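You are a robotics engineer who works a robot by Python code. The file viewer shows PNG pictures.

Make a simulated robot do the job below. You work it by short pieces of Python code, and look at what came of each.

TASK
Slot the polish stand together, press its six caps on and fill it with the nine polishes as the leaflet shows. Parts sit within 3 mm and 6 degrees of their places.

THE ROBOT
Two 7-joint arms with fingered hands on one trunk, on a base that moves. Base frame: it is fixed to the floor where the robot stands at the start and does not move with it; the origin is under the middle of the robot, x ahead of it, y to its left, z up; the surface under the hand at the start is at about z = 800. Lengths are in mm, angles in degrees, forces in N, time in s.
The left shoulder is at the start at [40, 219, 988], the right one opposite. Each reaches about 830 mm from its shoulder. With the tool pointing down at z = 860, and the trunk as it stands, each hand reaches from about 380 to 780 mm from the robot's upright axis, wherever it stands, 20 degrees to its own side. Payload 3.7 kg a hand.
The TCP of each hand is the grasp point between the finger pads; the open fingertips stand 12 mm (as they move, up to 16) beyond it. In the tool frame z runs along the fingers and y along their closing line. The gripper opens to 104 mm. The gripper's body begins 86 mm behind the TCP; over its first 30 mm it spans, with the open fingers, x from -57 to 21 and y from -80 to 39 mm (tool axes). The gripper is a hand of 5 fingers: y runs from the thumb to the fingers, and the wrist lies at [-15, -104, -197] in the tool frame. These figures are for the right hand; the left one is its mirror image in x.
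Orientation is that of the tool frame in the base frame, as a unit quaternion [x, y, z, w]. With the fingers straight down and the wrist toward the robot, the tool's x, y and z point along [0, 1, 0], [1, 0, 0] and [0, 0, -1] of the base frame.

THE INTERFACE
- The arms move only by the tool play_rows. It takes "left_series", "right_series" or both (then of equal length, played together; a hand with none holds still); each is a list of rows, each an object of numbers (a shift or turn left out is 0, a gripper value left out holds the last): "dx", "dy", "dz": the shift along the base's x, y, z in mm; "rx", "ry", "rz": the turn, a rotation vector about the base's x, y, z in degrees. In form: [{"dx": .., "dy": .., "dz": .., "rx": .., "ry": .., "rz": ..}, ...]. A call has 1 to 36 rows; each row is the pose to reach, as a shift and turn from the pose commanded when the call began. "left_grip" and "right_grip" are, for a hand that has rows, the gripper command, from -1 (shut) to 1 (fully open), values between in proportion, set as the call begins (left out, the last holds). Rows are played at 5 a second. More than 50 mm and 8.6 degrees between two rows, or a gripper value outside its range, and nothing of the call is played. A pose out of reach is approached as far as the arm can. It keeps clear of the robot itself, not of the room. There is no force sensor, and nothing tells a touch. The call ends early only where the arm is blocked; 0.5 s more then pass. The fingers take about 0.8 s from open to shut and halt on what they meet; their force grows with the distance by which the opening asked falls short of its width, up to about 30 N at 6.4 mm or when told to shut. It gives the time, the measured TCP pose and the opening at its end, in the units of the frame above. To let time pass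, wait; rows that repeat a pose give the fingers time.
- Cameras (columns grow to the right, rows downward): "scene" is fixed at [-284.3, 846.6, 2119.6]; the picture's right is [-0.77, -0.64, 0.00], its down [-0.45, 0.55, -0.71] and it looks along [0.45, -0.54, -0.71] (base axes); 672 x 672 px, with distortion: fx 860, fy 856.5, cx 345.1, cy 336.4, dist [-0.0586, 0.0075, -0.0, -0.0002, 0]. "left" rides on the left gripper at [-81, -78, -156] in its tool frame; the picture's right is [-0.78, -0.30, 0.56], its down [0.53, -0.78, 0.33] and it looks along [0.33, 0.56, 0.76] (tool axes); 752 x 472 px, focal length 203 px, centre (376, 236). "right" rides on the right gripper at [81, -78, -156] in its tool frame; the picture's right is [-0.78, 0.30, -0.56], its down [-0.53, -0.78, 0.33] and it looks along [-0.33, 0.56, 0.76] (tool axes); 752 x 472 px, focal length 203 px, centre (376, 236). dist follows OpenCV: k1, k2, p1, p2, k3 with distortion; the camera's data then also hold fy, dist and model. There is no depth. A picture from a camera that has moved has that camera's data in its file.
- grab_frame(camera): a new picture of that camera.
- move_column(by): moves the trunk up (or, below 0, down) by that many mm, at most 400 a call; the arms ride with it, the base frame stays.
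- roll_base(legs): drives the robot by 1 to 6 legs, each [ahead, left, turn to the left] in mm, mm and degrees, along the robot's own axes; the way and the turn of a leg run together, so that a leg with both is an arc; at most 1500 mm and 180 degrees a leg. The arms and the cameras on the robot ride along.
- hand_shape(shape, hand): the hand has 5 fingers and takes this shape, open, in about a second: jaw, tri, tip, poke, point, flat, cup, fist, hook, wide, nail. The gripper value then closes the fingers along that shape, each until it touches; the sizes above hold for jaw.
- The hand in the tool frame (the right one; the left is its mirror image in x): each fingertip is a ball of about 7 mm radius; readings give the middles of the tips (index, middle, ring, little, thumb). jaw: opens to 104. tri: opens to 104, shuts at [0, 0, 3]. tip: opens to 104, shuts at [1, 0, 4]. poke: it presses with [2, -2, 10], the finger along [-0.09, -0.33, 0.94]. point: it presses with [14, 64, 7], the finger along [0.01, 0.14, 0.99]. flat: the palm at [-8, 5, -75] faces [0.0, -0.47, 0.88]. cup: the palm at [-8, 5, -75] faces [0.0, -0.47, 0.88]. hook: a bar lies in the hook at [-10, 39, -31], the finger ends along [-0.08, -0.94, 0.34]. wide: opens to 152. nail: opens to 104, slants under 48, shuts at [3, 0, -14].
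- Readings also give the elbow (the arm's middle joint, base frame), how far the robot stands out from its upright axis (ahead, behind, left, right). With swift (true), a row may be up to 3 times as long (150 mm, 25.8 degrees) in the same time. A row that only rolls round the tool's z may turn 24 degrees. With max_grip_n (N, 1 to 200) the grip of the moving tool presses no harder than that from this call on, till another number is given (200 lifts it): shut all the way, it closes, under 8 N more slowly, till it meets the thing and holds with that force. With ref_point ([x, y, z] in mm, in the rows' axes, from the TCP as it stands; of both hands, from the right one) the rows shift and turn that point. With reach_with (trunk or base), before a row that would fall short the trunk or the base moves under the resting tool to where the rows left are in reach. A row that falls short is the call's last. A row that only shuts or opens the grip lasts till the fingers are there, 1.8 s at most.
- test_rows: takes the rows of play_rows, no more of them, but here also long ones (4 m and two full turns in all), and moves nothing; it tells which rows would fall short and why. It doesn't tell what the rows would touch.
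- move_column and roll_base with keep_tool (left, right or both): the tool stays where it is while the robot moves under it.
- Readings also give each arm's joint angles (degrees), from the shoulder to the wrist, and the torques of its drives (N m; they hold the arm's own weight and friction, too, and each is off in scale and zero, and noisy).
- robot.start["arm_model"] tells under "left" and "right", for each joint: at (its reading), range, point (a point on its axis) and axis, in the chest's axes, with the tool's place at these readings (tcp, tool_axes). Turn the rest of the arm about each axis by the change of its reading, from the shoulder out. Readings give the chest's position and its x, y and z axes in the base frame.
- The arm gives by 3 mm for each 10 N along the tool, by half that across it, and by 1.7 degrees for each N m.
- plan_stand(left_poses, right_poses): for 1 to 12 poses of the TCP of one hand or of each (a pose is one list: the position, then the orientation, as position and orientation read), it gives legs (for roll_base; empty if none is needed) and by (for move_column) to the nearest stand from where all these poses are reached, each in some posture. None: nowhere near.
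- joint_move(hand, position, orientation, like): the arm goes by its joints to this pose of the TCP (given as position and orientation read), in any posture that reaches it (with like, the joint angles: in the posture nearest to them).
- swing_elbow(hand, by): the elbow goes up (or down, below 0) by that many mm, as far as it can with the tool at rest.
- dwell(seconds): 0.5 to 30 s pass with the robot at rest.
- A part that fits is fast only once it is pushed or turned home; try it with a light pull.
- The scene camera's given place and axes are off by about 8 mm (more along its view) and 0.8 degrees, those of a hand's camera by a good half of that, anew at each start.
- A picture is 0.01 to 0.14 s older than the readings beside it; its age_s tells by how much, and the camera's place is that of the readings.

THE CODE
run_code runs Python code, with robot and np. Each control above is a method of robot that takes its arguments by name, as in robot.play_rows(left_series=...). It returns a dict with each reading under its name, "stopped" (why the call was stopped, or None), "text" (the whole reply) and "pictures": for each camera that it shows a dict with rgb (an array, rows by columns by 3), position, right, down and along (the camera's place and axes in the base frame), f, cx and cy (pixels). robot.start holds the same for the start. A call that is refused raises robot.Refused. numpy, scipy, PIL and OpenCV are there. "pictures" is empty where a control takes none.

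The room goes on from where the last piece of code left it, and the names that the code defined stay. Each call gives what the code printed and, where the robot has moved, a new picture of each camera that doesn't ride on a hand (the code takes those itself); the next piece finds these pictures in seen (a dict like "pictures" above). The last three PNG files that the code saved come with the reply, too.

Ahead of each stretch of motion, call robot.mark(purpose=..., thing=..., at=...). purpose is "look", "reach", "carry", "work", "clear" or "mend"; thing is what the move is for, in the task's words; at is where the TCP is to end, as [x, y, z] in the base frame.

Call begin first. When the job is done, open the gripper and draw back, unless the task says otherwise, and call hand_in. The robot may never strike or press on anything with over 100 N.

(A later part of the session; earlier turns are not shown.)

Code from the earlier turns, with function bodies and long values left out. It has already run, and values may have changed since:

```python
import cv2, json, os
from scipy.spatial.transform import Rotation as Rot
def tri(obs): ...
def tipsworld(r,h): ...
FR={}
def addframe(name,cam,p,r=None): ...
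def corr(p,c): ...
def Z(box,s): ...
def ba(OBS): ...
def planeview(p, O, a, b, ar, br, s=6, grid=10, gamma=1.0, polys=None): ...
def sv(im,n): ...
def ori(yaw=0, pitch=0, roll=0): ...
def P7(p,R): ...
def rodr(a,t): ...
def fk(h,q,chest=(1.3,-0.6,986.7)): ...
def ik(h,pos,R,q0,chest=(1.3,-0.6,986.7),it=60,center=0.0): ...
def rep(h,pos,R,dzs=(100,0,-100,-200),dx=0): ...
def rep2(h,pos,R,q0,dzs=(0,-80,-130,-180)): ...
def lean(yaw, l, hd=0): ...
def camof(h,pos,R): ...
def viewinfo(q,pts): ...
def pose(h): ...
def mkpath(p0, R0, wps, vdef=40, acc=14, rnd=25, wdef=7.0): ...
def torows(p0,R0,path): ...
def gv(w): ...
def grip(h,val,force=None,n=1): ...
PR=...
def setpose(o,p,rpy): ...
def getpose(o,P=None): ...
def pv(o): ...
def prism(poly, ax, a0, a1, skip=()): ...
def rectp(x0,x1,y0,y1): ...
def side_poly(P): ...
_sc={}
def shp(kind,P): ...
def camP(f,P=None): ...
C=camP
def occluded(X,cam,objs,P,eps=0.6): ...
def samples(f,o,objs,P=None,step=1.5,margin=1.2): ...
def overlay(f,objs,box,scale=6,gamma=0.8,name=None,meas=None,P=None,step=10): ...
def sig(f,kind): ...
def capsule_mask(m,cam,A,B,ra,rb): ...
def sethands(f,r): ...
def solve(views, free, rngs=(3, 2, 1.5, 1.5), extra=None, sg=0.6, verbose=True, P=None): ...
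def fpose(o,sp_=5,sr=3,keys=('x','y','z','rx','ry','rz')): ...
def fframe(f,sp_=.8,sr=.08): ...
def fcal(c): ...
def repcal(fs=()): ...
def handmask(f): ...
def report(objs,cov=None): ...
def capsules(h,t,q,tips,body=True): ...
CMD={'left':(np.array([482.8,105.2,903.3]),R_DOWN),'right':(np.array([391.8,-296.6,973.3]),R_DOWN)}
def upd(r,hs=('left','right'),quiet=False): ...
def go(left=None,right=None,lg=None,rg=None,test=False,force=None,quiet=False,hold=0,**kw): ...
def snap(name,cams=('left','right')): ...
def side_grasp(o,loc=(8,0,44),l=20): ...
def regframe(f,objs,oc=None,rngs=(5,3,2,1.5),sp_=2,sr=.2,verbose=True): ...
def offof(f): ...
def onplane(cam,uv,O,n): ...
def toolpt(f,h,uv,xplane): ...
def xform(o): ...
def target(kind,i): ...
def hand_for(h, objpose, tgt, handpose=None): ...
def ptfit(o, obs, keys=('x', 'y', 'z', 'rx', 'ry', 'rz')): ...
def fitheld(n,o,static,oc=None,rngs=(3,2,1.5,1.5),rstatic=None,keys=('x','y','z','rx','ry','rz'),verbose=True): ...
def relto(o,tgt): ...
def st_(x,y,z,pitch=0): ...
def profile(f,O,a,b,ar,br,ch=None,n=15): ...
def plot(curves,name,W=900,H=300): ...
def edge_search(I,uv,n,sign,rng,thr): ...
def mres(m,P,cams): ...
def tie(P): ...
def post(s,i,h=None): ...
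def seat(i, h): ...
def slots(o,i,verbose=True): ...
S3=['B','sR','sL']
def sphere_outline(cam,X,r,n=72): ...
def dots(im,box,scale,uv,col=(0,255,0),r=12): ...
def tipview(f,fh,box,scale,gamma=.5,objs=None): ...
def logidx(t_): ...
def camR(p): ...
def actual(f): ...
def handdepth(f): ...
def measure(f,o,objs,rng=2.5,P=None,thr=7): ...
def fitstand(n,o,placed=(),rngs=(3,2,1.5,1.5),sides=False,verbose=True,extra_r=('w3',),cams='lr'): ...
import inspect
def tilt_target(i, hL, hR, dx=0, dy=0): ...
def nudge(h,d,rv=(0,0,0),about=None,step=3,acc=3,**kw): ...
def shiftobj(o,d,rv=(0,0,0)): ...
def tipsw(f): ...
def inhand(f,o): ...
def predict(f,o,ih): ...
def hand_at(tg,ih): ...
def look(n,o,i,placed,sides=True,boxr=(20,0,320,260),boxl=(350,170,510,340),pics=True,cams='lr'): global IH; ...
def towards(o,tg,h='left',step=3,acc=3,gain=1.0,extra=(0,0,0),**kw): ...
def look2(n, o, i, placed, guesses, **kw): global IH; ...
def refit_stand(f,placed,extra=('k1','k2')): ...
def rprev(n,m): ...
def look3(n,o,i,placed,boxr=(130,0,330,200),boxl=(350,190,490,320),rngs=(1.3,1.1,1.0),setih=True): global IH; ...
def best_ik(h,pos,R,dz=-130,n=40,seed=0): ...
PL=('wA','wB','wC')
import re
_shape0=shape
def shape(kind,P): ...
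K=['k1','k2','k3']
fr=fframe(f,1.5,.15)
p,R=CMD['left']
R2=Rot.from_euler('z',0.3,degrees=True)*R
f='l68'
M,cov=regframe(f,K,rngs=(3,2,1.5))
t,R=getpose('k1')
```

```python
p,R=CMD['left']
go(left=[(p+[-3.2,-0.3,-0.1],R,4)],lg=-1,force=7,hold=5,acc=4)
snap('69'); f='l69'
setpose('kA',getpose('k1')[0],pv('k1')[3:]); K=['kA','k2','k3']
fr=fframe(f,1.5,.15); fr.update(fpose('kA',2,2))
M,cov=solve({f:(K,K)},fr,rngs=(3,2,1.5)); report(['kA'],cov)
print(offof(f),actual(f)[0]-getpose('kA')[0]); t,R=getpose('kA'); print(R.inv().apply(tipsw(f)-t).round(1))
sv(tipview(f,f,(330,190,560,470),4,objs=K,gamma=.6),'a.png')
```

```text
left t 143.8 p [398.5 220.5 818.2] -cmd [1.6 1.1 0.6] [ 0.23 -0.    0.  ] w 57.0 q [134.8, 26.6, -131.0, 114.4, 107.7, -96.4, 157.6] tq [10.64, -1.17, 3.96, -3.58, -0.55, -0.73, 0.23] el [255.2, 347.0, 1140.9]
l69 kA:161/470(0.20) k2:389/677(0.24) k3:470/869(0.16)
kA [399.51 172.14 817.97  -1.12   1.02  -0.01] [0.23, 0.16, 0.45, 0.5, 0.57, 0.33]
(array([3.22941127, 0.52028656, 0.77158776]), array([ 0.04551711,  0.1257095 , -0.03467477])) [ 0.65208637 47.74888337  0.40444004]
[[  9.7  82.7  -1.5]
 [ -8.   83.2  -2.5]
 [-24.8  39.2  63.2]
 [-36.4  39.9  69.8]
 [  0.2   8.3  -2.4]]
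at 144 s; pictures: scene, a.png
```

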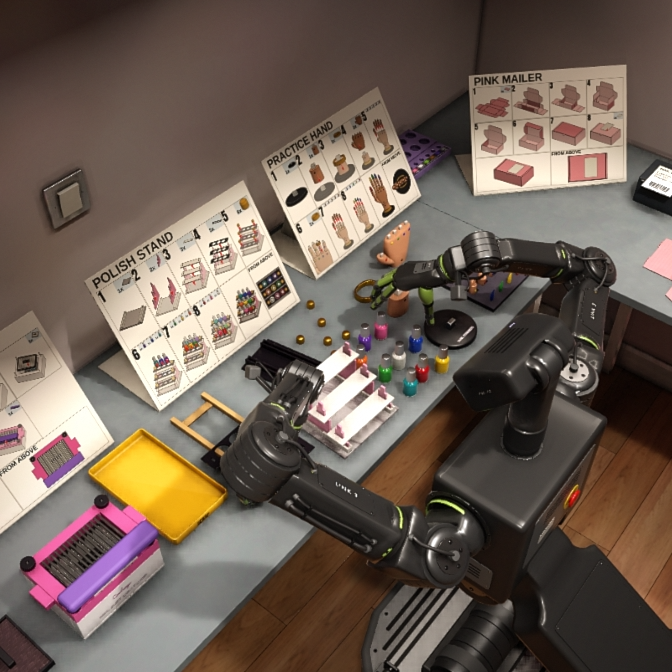

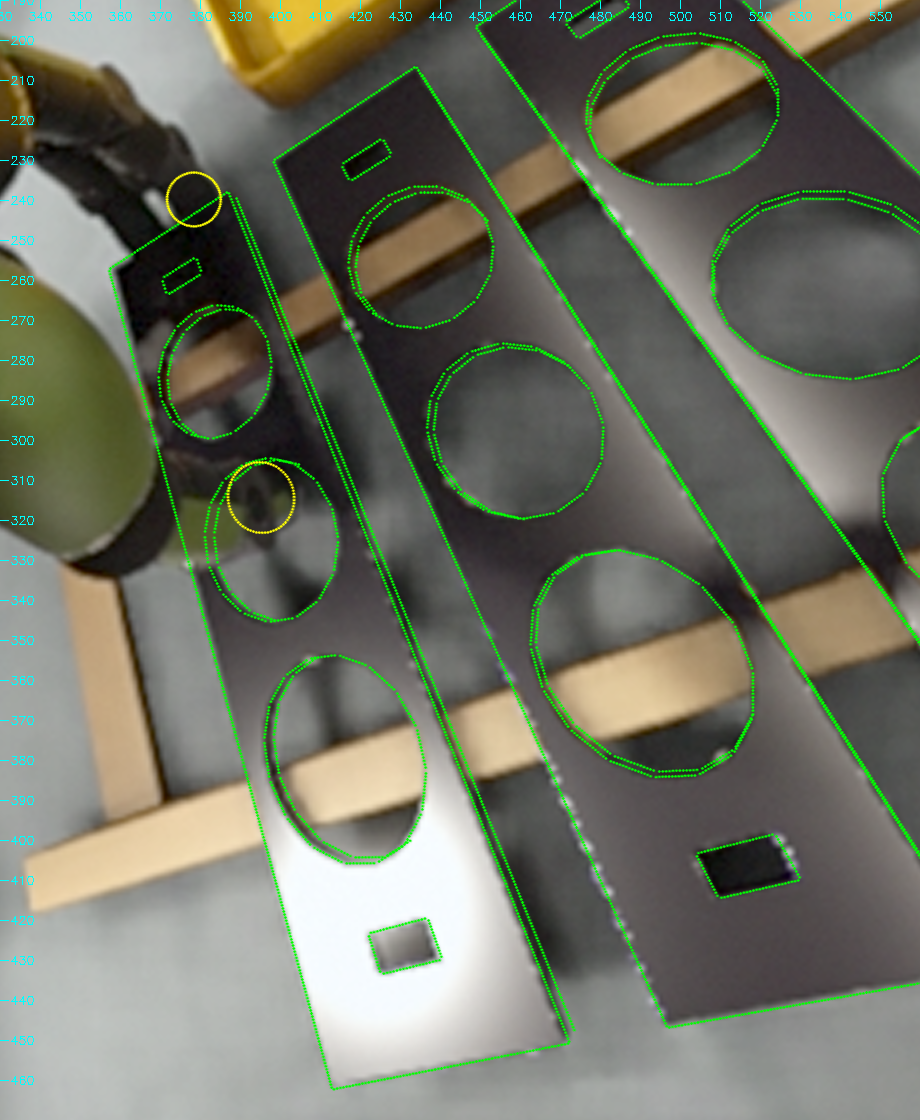

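```python
src=inspect.getsource(measure)
src=src.replace("    if ok.sum()==0: return None","""    if kind=='k':
        ok2,d2,g2=edge_search(sig(f,kind),s['uv'],s['n'],-1,rng,thr); sw=ok2&(~ok|(g2>1.5*g))
        ok=ok|sw; d=np.where(sw,d2,d); g=np.where(sw,g2,g); pol=np.where(sw,1,pol)
    if ok.sum()==0: return None""").replace("keep&=(hd>dist) if kind=='w' else (hd>1e8)","keep&=(hd>dist) if kind in 'wk' else (hd>1e8)")
MEAS_SRC=src; exec(src,globals())
robot.mark(purpose='carry',thing='front black rail',at=[351,37,857])
M,cov=solve({f:(K,K)},fr,rngs=(1.5,1.2)); report(['kA'],cov)
IH=inhand('l69','kA')
p,R=CMD['left']
go(left=[(p+[0,0,5],R,2),(p+[0,0,18],R,6)],acc=3)
snap('70'); f='l70'; regframe(f,['k2','k3'],rngs=(3,2,1.5)); predict(f,'kA',IH)
fr=fframe(f,1.5,.15); fr.update(fpose('kA',2,2))
M,cov=solve({f:(K,K)},fr,rngs=(3,2,1.5,1.2)); report(['kA'],cov)
t,R=getpose('kA'); print(R.inv().apply(tipsw(f)-t).round(1))
overlay(f,K,(330,190,560,470),4,gamma=.6,meas=M,name='a.png')
```

```text
l69 kA:329/463(0.20) k2:507/677(0.31) k3:684/869(0.23)
kA [399.24 171.85 817.26   0.37   0.83  -0.61] [0.19, 0.11, 0.39, 0.34, 0.36, 0.17]
left t 145.7 p [398.7 221.1 835.3] -cmd [ 1.8  1.7 -0.3] [ 0.23 -0.    0.  ] w 57.9 q [136.6, 27.2, -130.0, 113.6, 109.0, -98.3, 155.9] tq [10.11, -1.35, 3.87, -3.82, -0.65, -0.78, 0.25] el [249.5, 349.4, 1147.9]
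l70 k2:523/618(0.39) k3:674/776(0.33)
l70 kA:423/465(0.23) k2:481/618(0.33) k3:644/776(0.30)
kA [398.85 172.2  834.25   0.58   1.92  -0.93] [0.12, 0.11, 0.28, 0.24, 0.36, 0.11]
[[  8.6  82.5  -4. ]
 [ -8.8  83.5  -4.2]
 [-26.9  44.9  66. ]
 [-38.5  43.6  71.2]
 [  0.6   8.7  -1.7]]
at 146 s; pictures: scene, a.png
```

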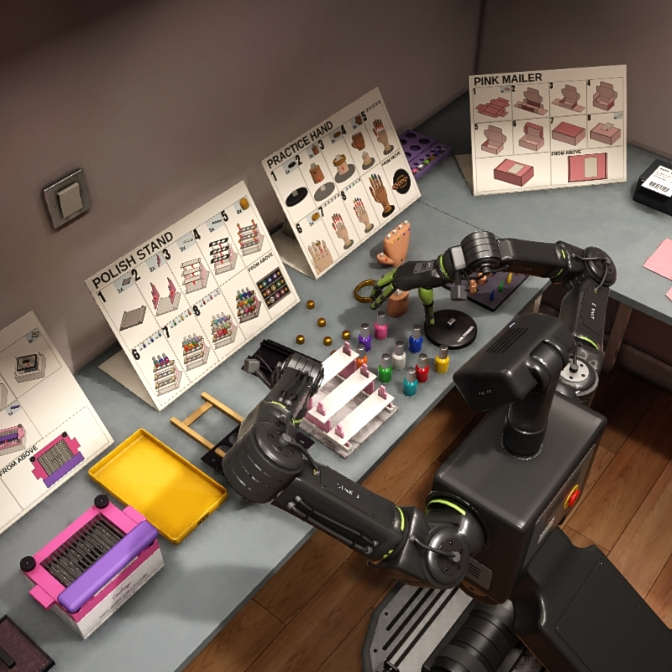

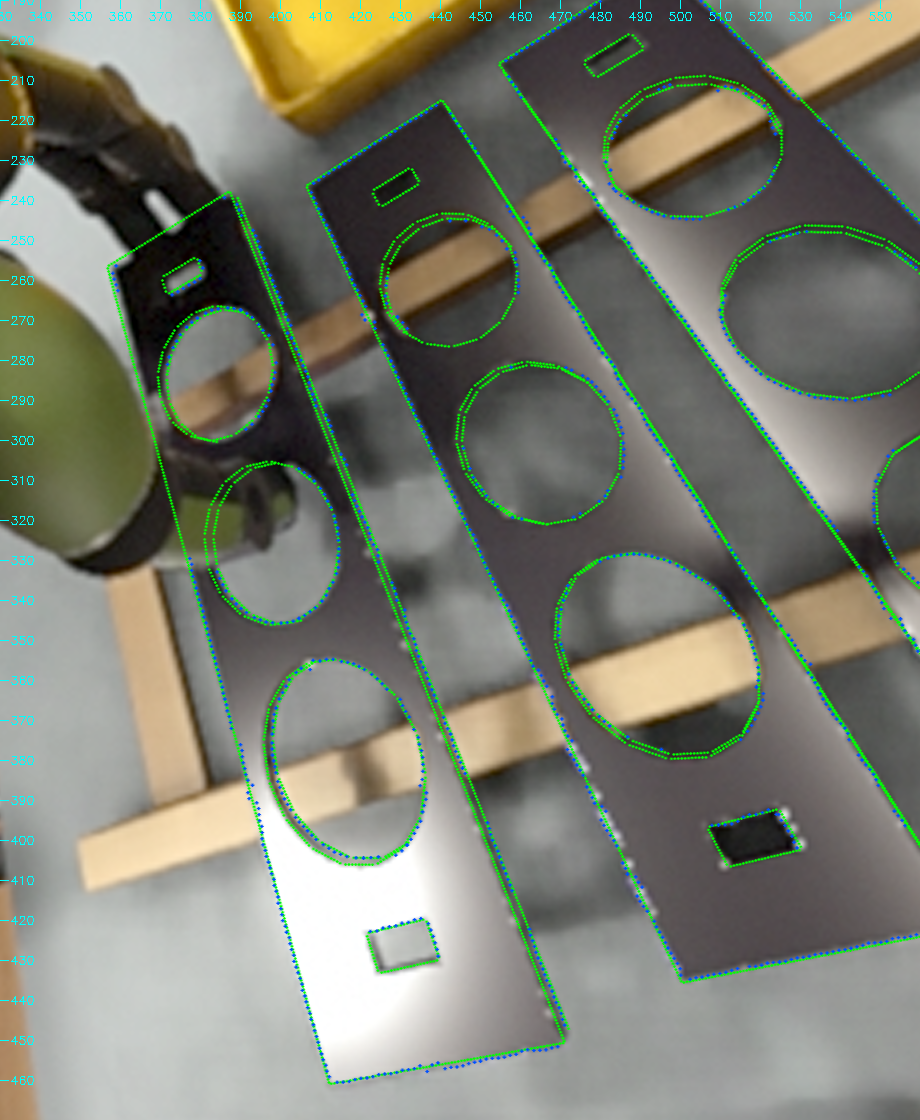

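```python
src=MEAS_SRC.replace("sw=ok2&(~ok|(g2>1.5*g))\n        ok=ok|sw; d=np.where(sw,d2,d); g=np.where(sw,g2,g); pol=np.where(sw,1,pol)","sw=ok2&~ok&(g2>15)\n        ok=ok|sw; d=np.where(sw,d2,d); g=np.where(sw,8,g); pol=np.where(sw,1,pol)")
assert src!=MEAS_SRC; MEAS_SRC2=src; exec(src,globals())
f='l70'; M,cov=solve({f:(K,K)},fr,rngs=(1.5,1.2)); report(['kA'],cov)
IH=inhand('l70','kA')
tg=tilt_target(0,5,5.5); p1,R1=hand_at(tg,IH); p1=p1-np.array([1.5,-0.3,1.0]); print(p1,R1.as_euler('xyz',degrees=True))
p0,R0=CMD['left']
W=[(p0+[-15,-3,40],R0,18),([351,170,893],R1,26),(p1+[0,25,18],R1,26),(p1+[0,0,12],R1,14),(p1,R1,6)]
go(left=W,acc=8,test=True); go(left=W,acc=8)
rprev('71','67')
s=look3('71','kA',0,PL,boxr=(20,20,240,260),boxl=(320,200,520,472),rngs=(2.5,1.8,1.3,1.2),setih=False)
overlay('l71',S3+list(PL)+['kA'],(320,200,560,472),4,name='b.png')
```

```text
l70 kA:391/466(0.21) k2:446/619(0.30) k3:594/776(0.28)
kA [399.08 172.18 834.88  -0.17   1.32  -0.63] [0.12, 0.12, 0.26, 0.27, 0.35, 0.13]
[349.52805417  38.89302636 874.22625053] [179.95197281   1.28790514 178.12305333]
15 rows: every row is in reach
left fingertips at the last pose, as now bent (base frame): [[361.0, 74.0, 871.0], [343.0, 75.0, 870.0], [325.0, 37.0, 940.0], [312.0, 36.0, 944.0], [350.0, 1.0, 871.0]]
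left t 149.1 p [351.2  40.  874.1] -cmd [ 1.7  1.1 -0.1] [ 0.2   0.02 -0.18] w 56.9 q [141.2, -1.3, -118.0, 100.6, 131.2, -98.9, 165.1] tq [8.98, 4.68, 3.18, -4.61, -0.54, -0.68, 0.28] el [247.6, 194.4, 1187.7]
l71 B:5/19(0.20) sR:149/295(0.22) sL:99/127(0.31) wA:17/21(0.17) wB:350/368(0.16) wC:576/605(0.14) kA:409/463(0.26)
r71 B:207/286(0.13) sR:126/149(0.20) sL:131/161(0.20) wA:44/45(0.07) wB:126/126(0.09) wC:207/232(0.09) kA:419/459(0.15)
kA [349.17  -8.21 874.97  -0.46   0.15  -2.64] [0.18, 0.12, 0.13, 0.1, 0.22, 0.08]
sR [391.83 -74.99 810.06   0.21   0.    -2.52] [0.2, 0.16, 0.0, 0.11, 0.0, 0.1]
sL [397.29  52.43 810.06  -0.01   0.    -2.26] [0.19, 0.31, 0.0, 0.23, 0.0, 0.18]
wA [348.75  -9.38 835.44   0.     0.12  -2.81] [0.61, 0.16, 0.23, 0.16, 0.78, 0.52]
wB [394.55 -11.37 865.38  -0.03   0.51  -2.47] [0.18, 0.11, 0.12, 0.1, 0.32, 0.08]
wC [440.2  -13.14 895.29   0.06   0.55  -2.35] [0.18, 0.15, 0.11, 0.08, 0.2, 0.07]
kA slot-post  R [0.17 1.14 6.14]  L [0.59 1.36 5.11]  rot [-0.46  0.15 -0.09]
in-hand change [-0.17  0.08 -0.27] [0.23 0.1  0.01] off [array([2.09, 1.03, 1.09]), array([-0.  ,  0.06, -0.21])]
at 149 s; pictures: scene, a.png, b.png
```

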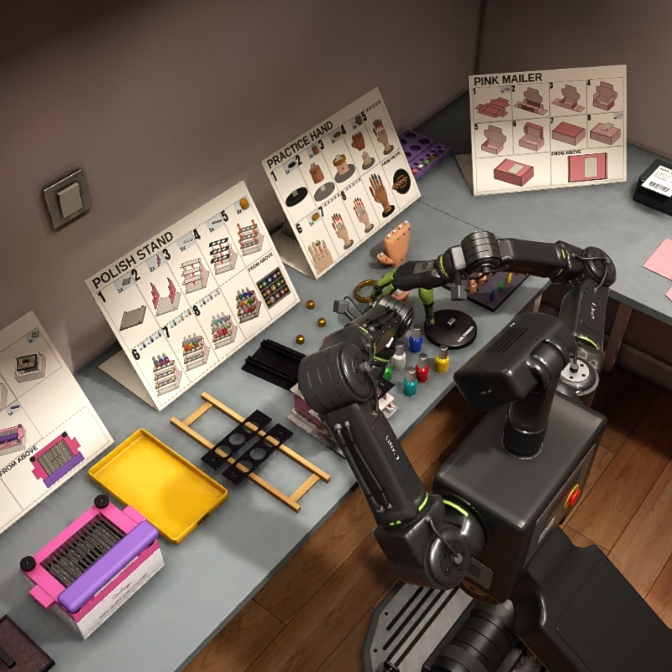

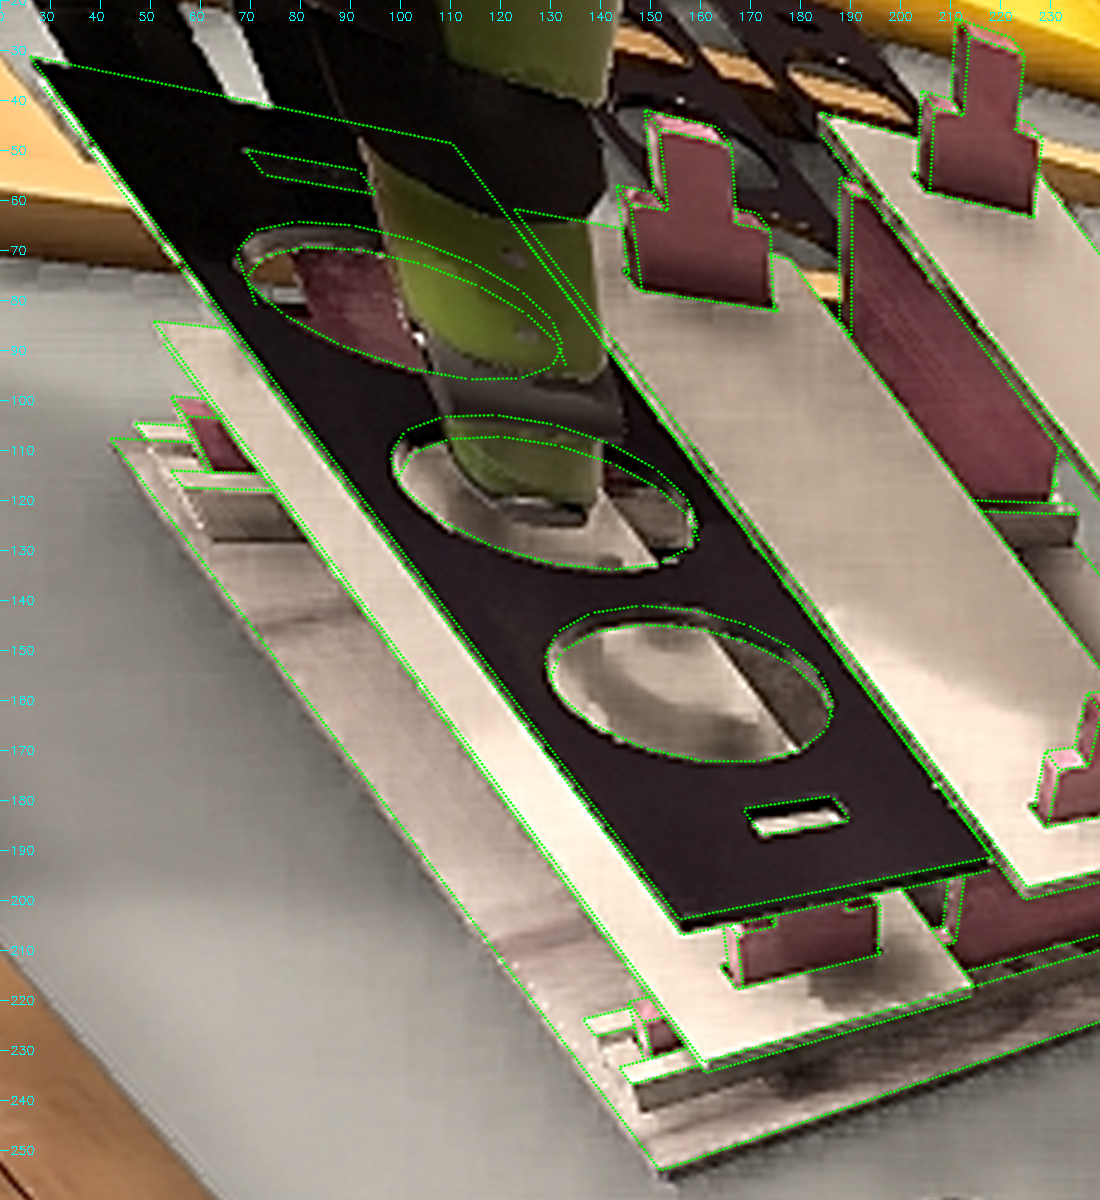

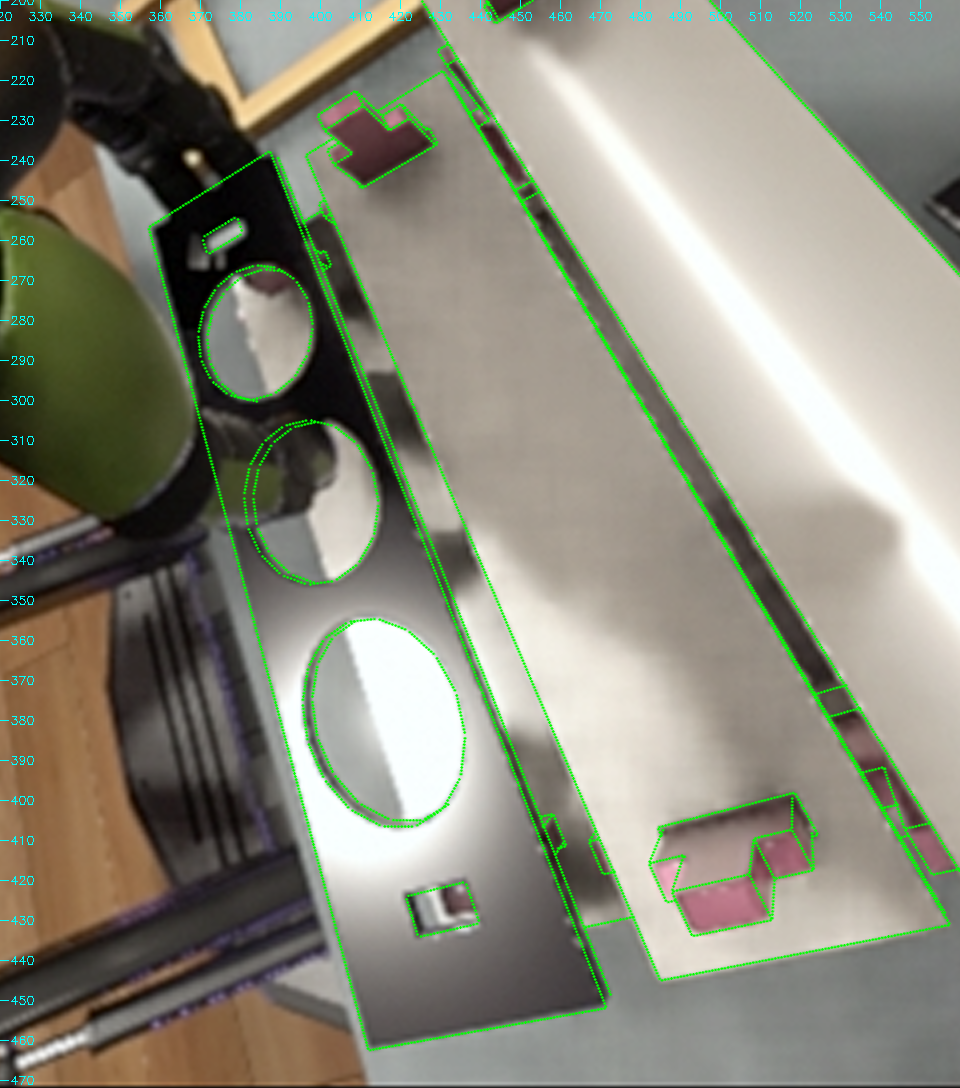

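```python
IH=inhand('l71','kA')
def lookk(n,m,o,i,placed,**kw):
    rprev(n,m)
    return look3(n,o,i,placed,boxr=kw.pop('boxr',(20,20,240,260)),boxl=kw.pop('boxl',(340,220,480,470)),**kw)
towards('kA',tilt_target(0,1.3,1.3),step=2)
s=lookk('72','71','kA',0,PL,rngs=(1.5,1.2,1.2))
```

```text
d [-0.44 -1.25 -4.33] rv [ 0.46 -0.17  0.18]
left t 150.0 p [351.9  39.5 870.9] -cmd [3.  1.9 0.6] [-0.14  0.08 -0.14] w 56.9 q [139.8, -1.3, -117.2, 100.5, 130.3, -99.6, 166.6] tq [9.98, 5.28, 3.37, -4.82, -0.58, -0.82, 0.21] el [249.8, 194.1, 1186.4]
l72 B:7/18(0.11) sR:150/300(0.21) sL:109/135(0.30) wA:9/13(0.08) wB:361/374(0.16) wC:577/613(0.15) kA:412/457(0.29)
r72 B:204/290(0.14) sR:109/136(0.17) sL:109/150(0.16) wA:38/40(0.09) wB:126/127(0.07) wC:209/233(0.09) kA:381/450(0.16)
kA [349.74  -9.66 871.14  -0.33   0.    -2.14] [0.21, 0.12, 0.12, 0.1, 0.24, 0.08]
sR [391.96 -75.02 810.06   0.19   0.    -2.55] [0.22, 0.15, 0.0, 0.11, 0.0, 0.1]
sL [397.27  52.44 810.06   0.09   0.    -2.16] [0.21, 0.32, 0.0, 0.23, 0.0, 0.19]
wA [349.    -9.44 835.5   -0.01   0.19  -2.91] [0.65, 0.19, 0.26, 0.18, 0.83, 0.55]
wB [394.71 -11.38 865.41  -0.04   0.81  -2.44] [0.2, 0.12, 0.11, 0.1, 0.31, 0.08]
wC [440.38 -13.16 895.18   0.08   0.8   -2.34] [0.21, 0.15, 0.11, 0.08, 0.2, 0.08]
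kA slot-post  R [ 1.23 -0.32  2.18]  L [0.68 0.11 1.43]  rot [-0.33  0.    0.41]
in-hand change [-0.01  0.06 -0.13] [ 0.17  0.   -0.15] off [array([2.95, 0.78, 1.34]), array([-0.16,  0.07, -0.05])]
at 150 s; pictures: scene, a.png, b.png
```

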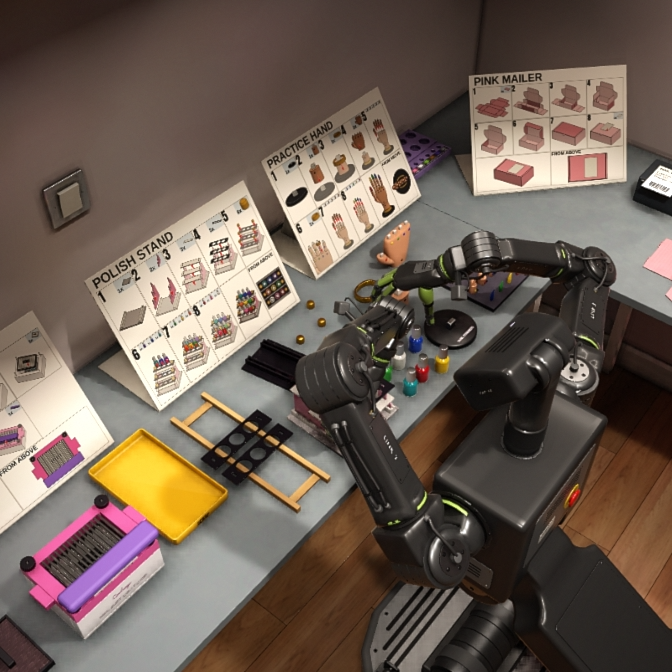

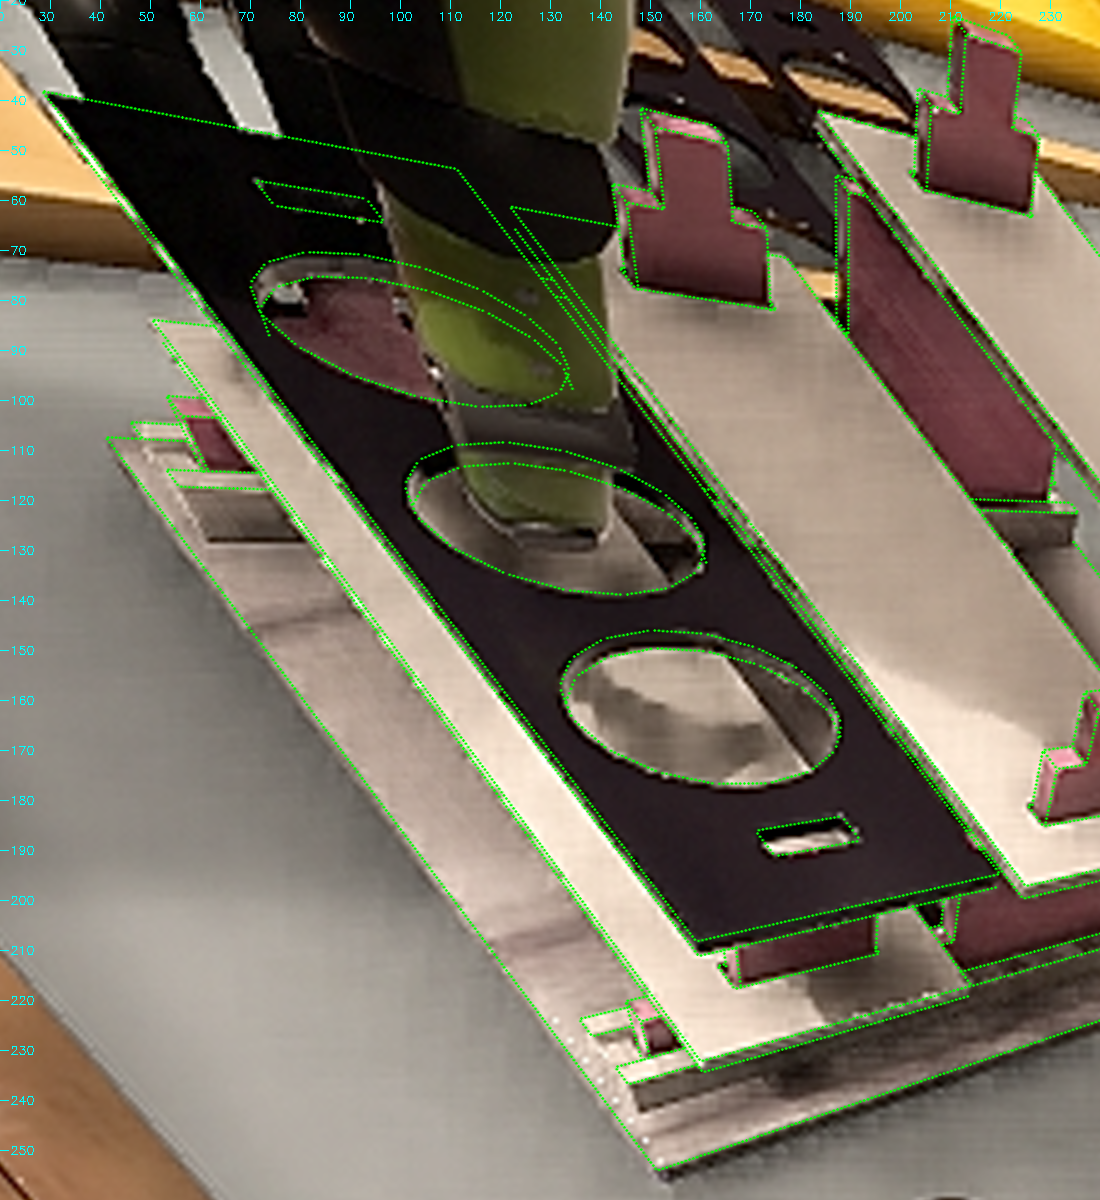

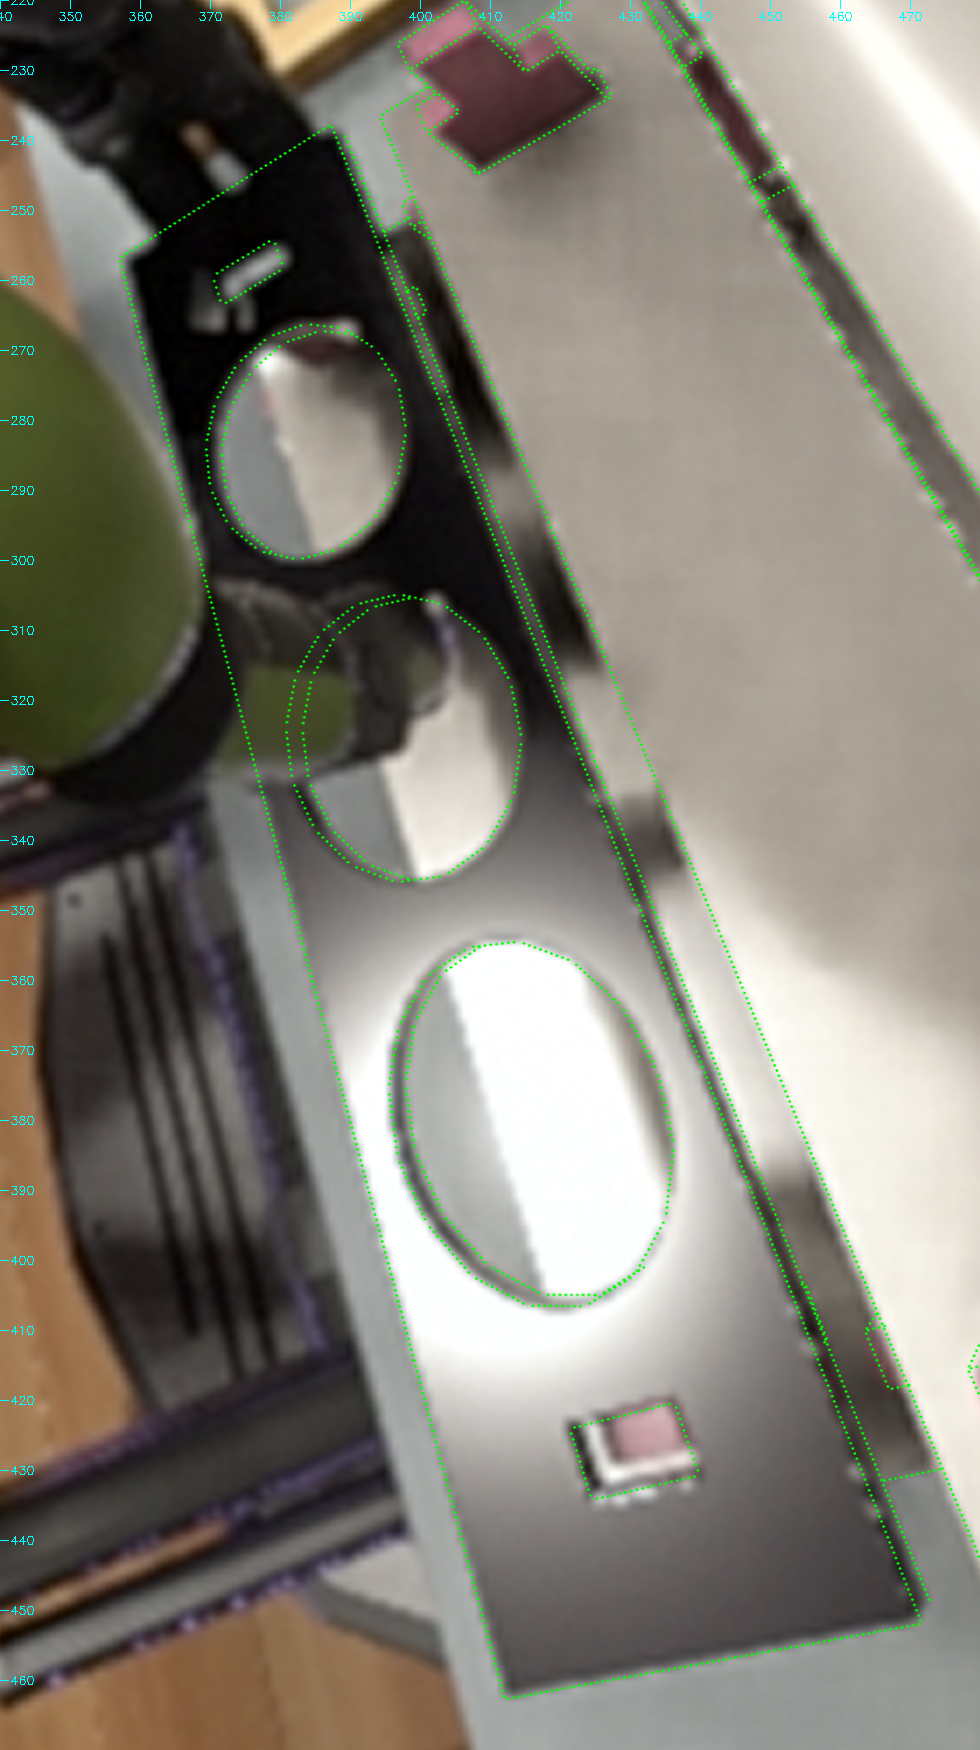

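```python
nudge('left',[-0.95,0.1,-0.8],rv=(0,0,-0.15),about=getpose('kA')[0],step=1,acc=1)
s=lookk('73','72','kA',0,PL,rngs=(1.5,1.2,1.2),boxr=(130,160,230,230),boxl=(400,390,480,470))
```

```text
left t 150.7 p [349.1  38.7 870.1] -cmd [1.  1.  0.6] [-0.03  0.08  0.01] w 56.9 q [139.8, -1.3, -117.1, 100.9, 130.4, -99.3, 167.0] tq [10.24, 5.55, 3.62, -4.77, -0.52, -0.74, 0.28] el [249.8, 194.1, 1186.4]
l73 B:10/22(0.46) sR:150/311(0.23) sL:110/138(0.25) wA:15/17(0.18) wB:388/406(0.16) wC:587/627(0.14) kA:413/466(0.28)
r73 B:212/295(0.15) sR:109/136(0.18) sL:117/167(0.21) wA:29/37(0.07) wB:127/127(0.08) wC:206/232(0.10) kA:398/452(0.14)
kA [347.91  -9.79 869.57  -0.3    0.36  -2.24] [0.18, 0.12, 0.12, 0.1, 0.23, 0.08]
sR [391.96 -75.02 810.06   0.21   0.    -2.53] [0.2, 0.16, 0.0, 0.11, 0.0, 0.1]
sL [397.32  52.26 810.06  -0.12   0.    -2.32] [0.2, 0.31, 0.0, 0.23, 0.0, 0.18]
wA [348.93  -9.49 835.67  -0.    -0.02  -3.  ] [0.65, 0.17, 0.25, 0.18, 0.81, 0.54]
wB [394.65 -11.36 865.42  -0.01   0.56  -2.49] [0.18, 0.12, 0.11, 0.1, 0.3, 0.08]
wC [440.32 -13.16 895.27   0.09   0.65  -2.32] [0.19, 0.16, 0.11, 0.08, 0.19, 0.08]
kA slot-post  R [-0.72 -0.49  0.57]  L [-1.12 -0.24 -0.11]  rot [-0.3   0.36  0.31]
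in-hand change [ 0.03 -0.02  0.13] [0.02 0.32 0.05] off [array([2.02, 0.57, 0.74]), array([-0.11,  0.11,  0.05])]
at 151 s; pictures: scene, a.png, b.png
```

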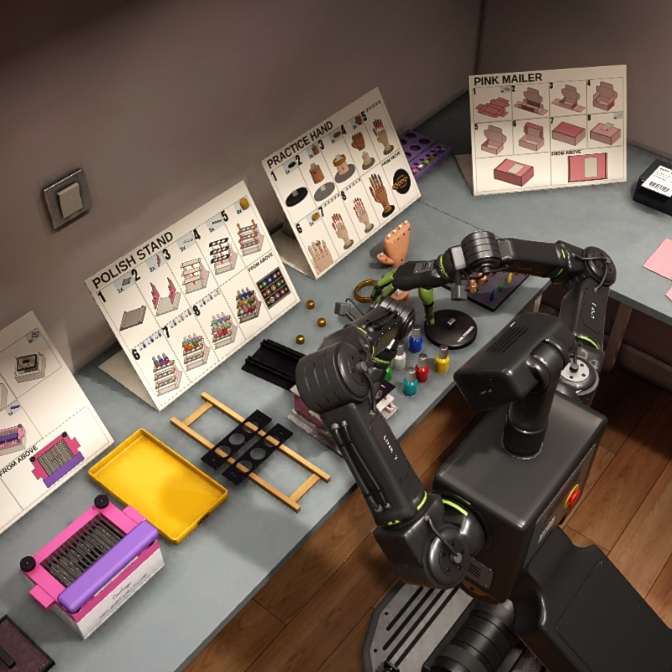

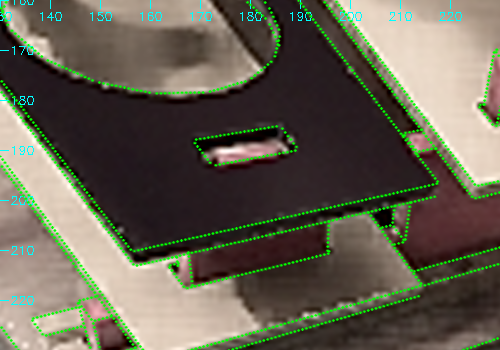

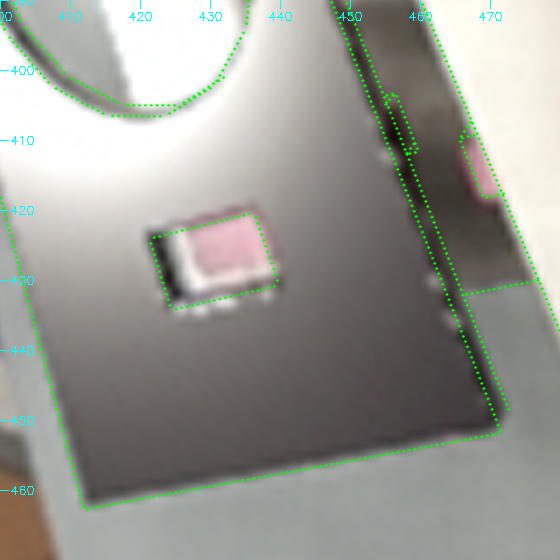

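```python
nudge('left',[0.6,0.35,-0.7],step=1,acc=1)
s=lookk('74','73','kA',0,PL,rngs=(1.5,1.2,1.2),boxr=(130,160,230,230),boxl=(400,390,480,470))
```

```text
left t 151.4 p [351.   39.3 869. ] -cmd [2.3 1.2 0.2] [-0.03  0.08  0.01] w 56.9 q [139.8, -1.3, -117.3, 100.9, 130.2, -99.2, 167.0] tq [9.26, 5.32, 2.76, -4.05, -0.5, -0.78, 0.23] el [250.6, 192.8, 1183.7]
l74 B:8/22(0.33) sR:165/318(0.27) sL:110/137(0.28) wA:9/14(0.10) wB:382/403(0.15) wC:591/631(0.15) kA:394/462(0.29)
r74 B:214/294(0.13) sR:105/136(0.15) sL:108/159(0.18) wA:31/38(0.09) wB:125/125(0.09) wC:209/232(0.09) kA:389/449(0.14)
kA [348.4   -9.19 869.21  -0.33   0.34  -2.25] [0.17, 0.12, 0.12, 0.09, 0.23, 0.08]
sR [391.88 -75.09 810.06   0.13   0.    -2.6 ] [0.19, 0.16, 0.0, 0.11, 0.0, 0.1]
sL [397.34  52.34 810.06  -0.06   0.    -2.31] [0.19, 0.31, 0.0, 0.22, 0.0, 0.18]
wA [348.91  -9.4  835.54   0.02   0.03  -2.94] [0.66, 0.29, 0.33, 0.19, 0.8, 0.57]
wB [394.68 -11.34 865.39  -0.03   0.66  -2.49] [0.17, 0.12, 0.11, 0.1, 0.3, 0.08]
wC [440.33 -13.17 895.27   0.06   0.67  -2.37] [0.17, 0.15, 0.11, 0.08, 0.19, 0.07]
kA slot-post  R [-0.19  0.07  0.24]  L [-0.66  0.37 -0.5 ]  rot [-0.33  0.33  0.3 ]
in-hand change [-0.03  0.   -0.05] [-0.03  0.08 -0.01] off [array([1.89, 0.82, 0.98]), array([-0.18, -0.  ,  0.04])]
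at 151 s; pictures: scene, a.png, b.png
```

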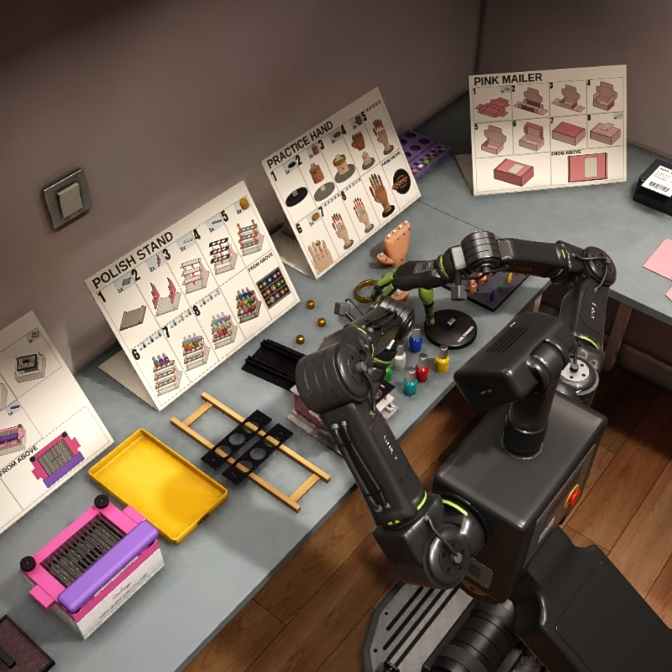

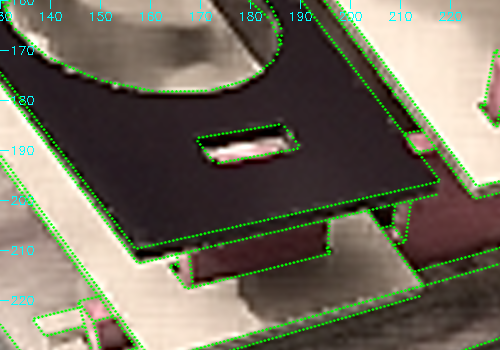

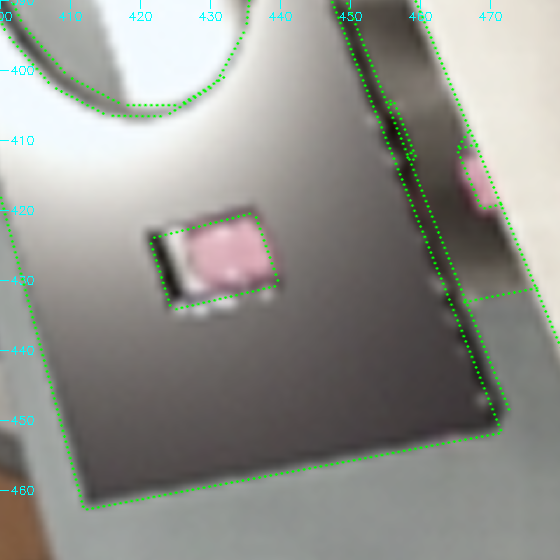

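```python
nudge('left',[0.3,-0.1,-2.5],step=1.3,acc=1.3)
s=lookk('75','74','kA',0,PL,rngs=(1.8,1.3,1.2),boxr=(20,20,240,260),boxl=(400,390,480,470))
```

```text
left t 152.3 p [350.   38.3 867.5] -cmd [1.  0.3 1.2] [-0.03  0.08  0.01] w 56.9 q [139.5, -1.6, -117.4, 100.9, 130.1, -99.0, 167.2] tq [9.24, 4.5, 3.14, -4.93, -0.55, -0.91, 0.29] el [253.1, 189.8, 1181.4]
l75 B:6/21(0.18) sR:159/321(0.31) sL:115/148(0.32) wA:6/8(0.08) wB:347/379(0.15) wC:599/641(0.15) kA:393/469(0.26)
r75 B:211/297(0.13) sR:104/130(0.19) sL:112/158(0.20) wA:30/35(0.09) wB:126/126(0.08) wC:210/232(0.09) kA:388/438(0.16)
kA [348.94  -9.89 866.28  -0.32   0.43  -2.32] [0.18, 0.11, 0.13, 0.1, 0.25, 0.08]
sR [391.92 -75.13 810.06   0.14   0.    -2.53] [0.2, 0.15, 0.0, 0.11, 0.0, 0.1]
sL [397.27  52.37 810.06  -0.06   0.    -2.34] [0.19, 0.32, 0.0, 0.23, 0.0, 0.19]
wA [348.85  -9.54 835.65   0.03   0.02  -2.92] [0.72, 0.18, 0.31, 0.2, 0.84, 0.56]
wB [394.65 -11.36 865.38  -0.02   0.68  -2.43] [0.18, 0.11, 0.11, 0.1, 0.31, 0.08]
wC [440.33 -13.18 895.25   0.09   0.65  -2.32] [0.18, 0.15, 0.11, 0.08, 0.19, 0.07]
kA slot-post  R [ 0.25 -0.52 -2.7 ]  L [ 0.07 -0.36 -3.43]  rot [-0.32  0.43  0.23]
in-hand change [-0.12 -0.02 -0.05] [-0.03  0.09  0.1 ] off [array([1.99, 0.24, 0.48]), array([-0.2 , -0.  ,  0.06])]
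at 152 s; pictures: scene, a.png, b.png
```

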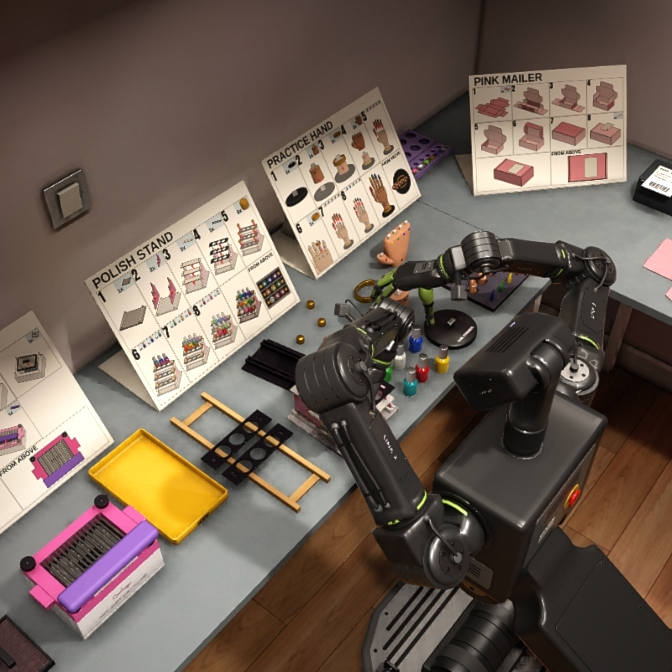

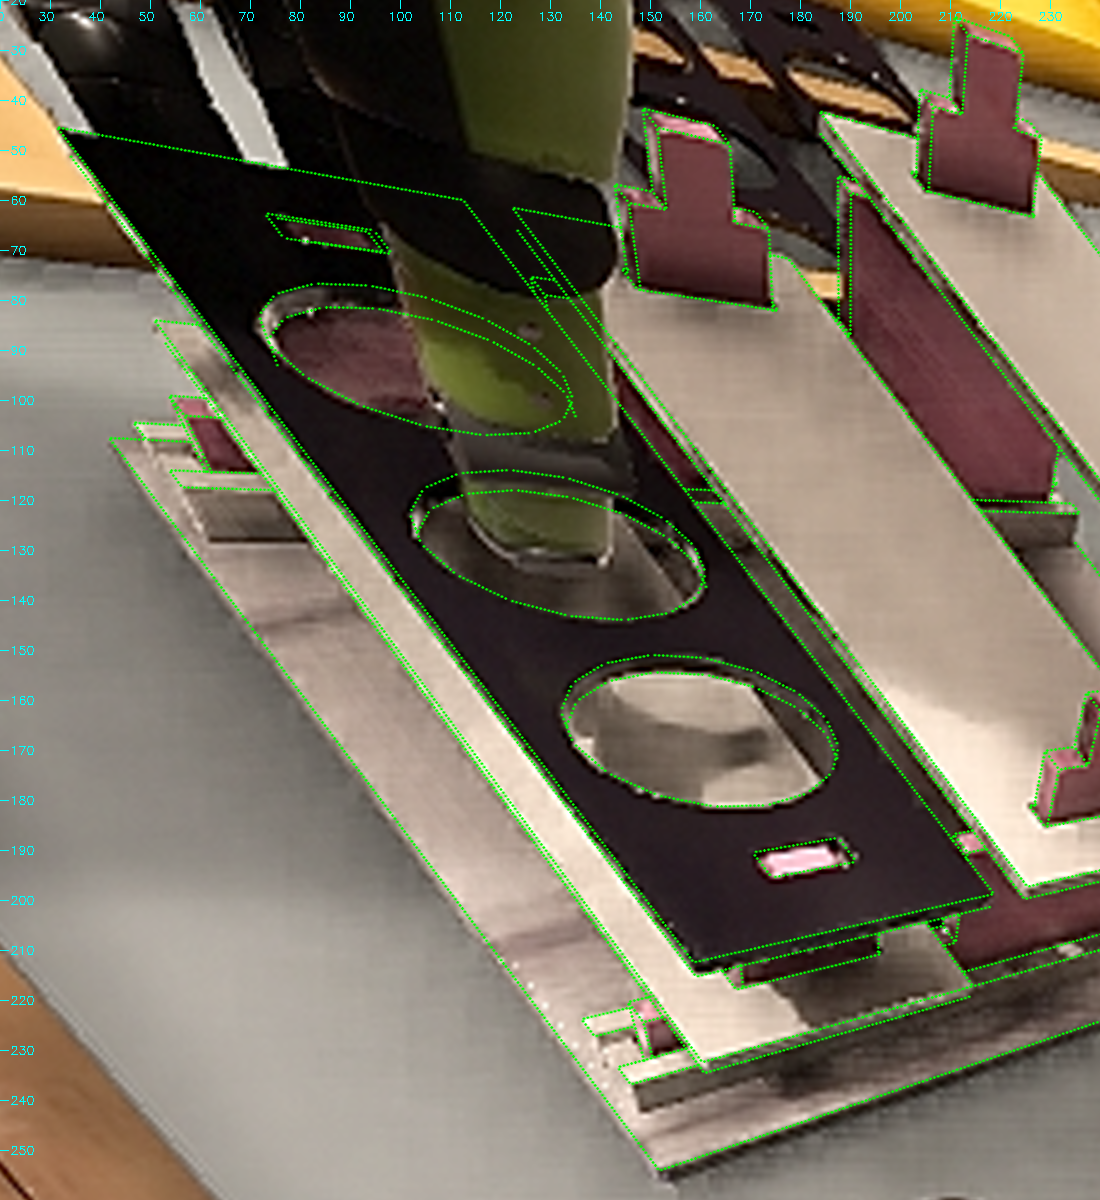

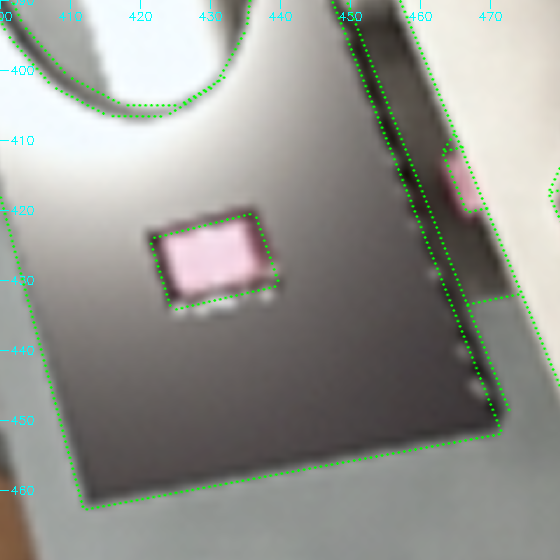

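```python
nudge('left',[-0.1,0.35,-10.5],step=3.5,acc=3)
s=lookk('76','75','kA',0,PL,rngs=(1.8,1.3,1.2),boxr=(20,20,240,260),boxl=(400,390,480,470))
f='l67'; p,R=actual(f); T=FR[f]['tips']; ims=[]
for k in(0,1):
    O=p+R.apply([T[k][0],0,0])
    im=planeview(C(f),O,R.apply([0,1,0]),R.apply([0,0,-1]),(20,90),(-15,60),s=8,gamma=.5,grid=10)
    cv2.circle(im,(int((T[k][1]-20)*8),int((60+T[k][2])*8)),56,(255,255,0),1); ims.append(im)
sv(np.hstack(ims),'c.png')
```

```text
left t 153.5 p [350.3  39.9 857.4] -cmd [1.4 1.6 1.6] [-0.03  0.08  0.01] w 56.9 q [137.3, -1.0, -116.6, 102.0, 128.5, -99.0, 169.2] tq [9.36, 5.02, 3.49, -4.21, -0.39, -0.77, 0.27] el [258.6, 196.7, 1176.8]
l76 B:8/24(0.64) sR:198/414(0.41) sL:136/166(0.27) wA:1/2(1.54) wB:381/410(0.19) wC:614/641(0.17) kA:351/464(0.30)
r76 B:230/303(0.11) sR:123/155(0.26) sL:117/151(0.21) wA:10/10(0.07) wB:126/127(0.05) wC:210/234(0.08) kA:370/425(0.22)
kA [348.43  -8.49 855.66  -0.14   0.43  -2.4 ] [0.17, 0.11, 0.13, 0.11, 0.26, 0.08]
sR [392.07 -74.38 810.06  -0.09   0.    -2.14] [0.19, 0.17, 0.0, 0.13, 0.0, 0.09]
sL [397.18  52.43 810.06  -0.99   0.    -2.27] [0.19, 0.34, 0.0, 0.24, 0.0, 0.19]
wA [348.76  -9.32 835.34  -0.47  -0.02  -2.9 ] [0.8, 0.58, 0.7, 0.33, 0.98, 0.62]
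wB [394.73 -10.3  865.12   0.06   0.94  -2.41] [0.17, 0.12, 0.11, 0.1, 0.29, 0.08]
wC [440.39 -11.83 895.09   0.21   0.4   -2.18] [0.18, 0.15, 0.1, 0.08, 0.2, 0.07]
kA slot-post  R [ -0.53   0.24 -13.53]  L [ -0.32   0.37 -13.83]  rot [-0.14  0.43  0.15]
in-hand change [-0.22 -0.06 -0.08] [-0.16 -0.05  0.09] off [array([1.36, 1.36, 0.29]), array([-0.18,  0.05,  0.07])]
at 154 s; pictures: scene, a.png, b.png, c.png
```

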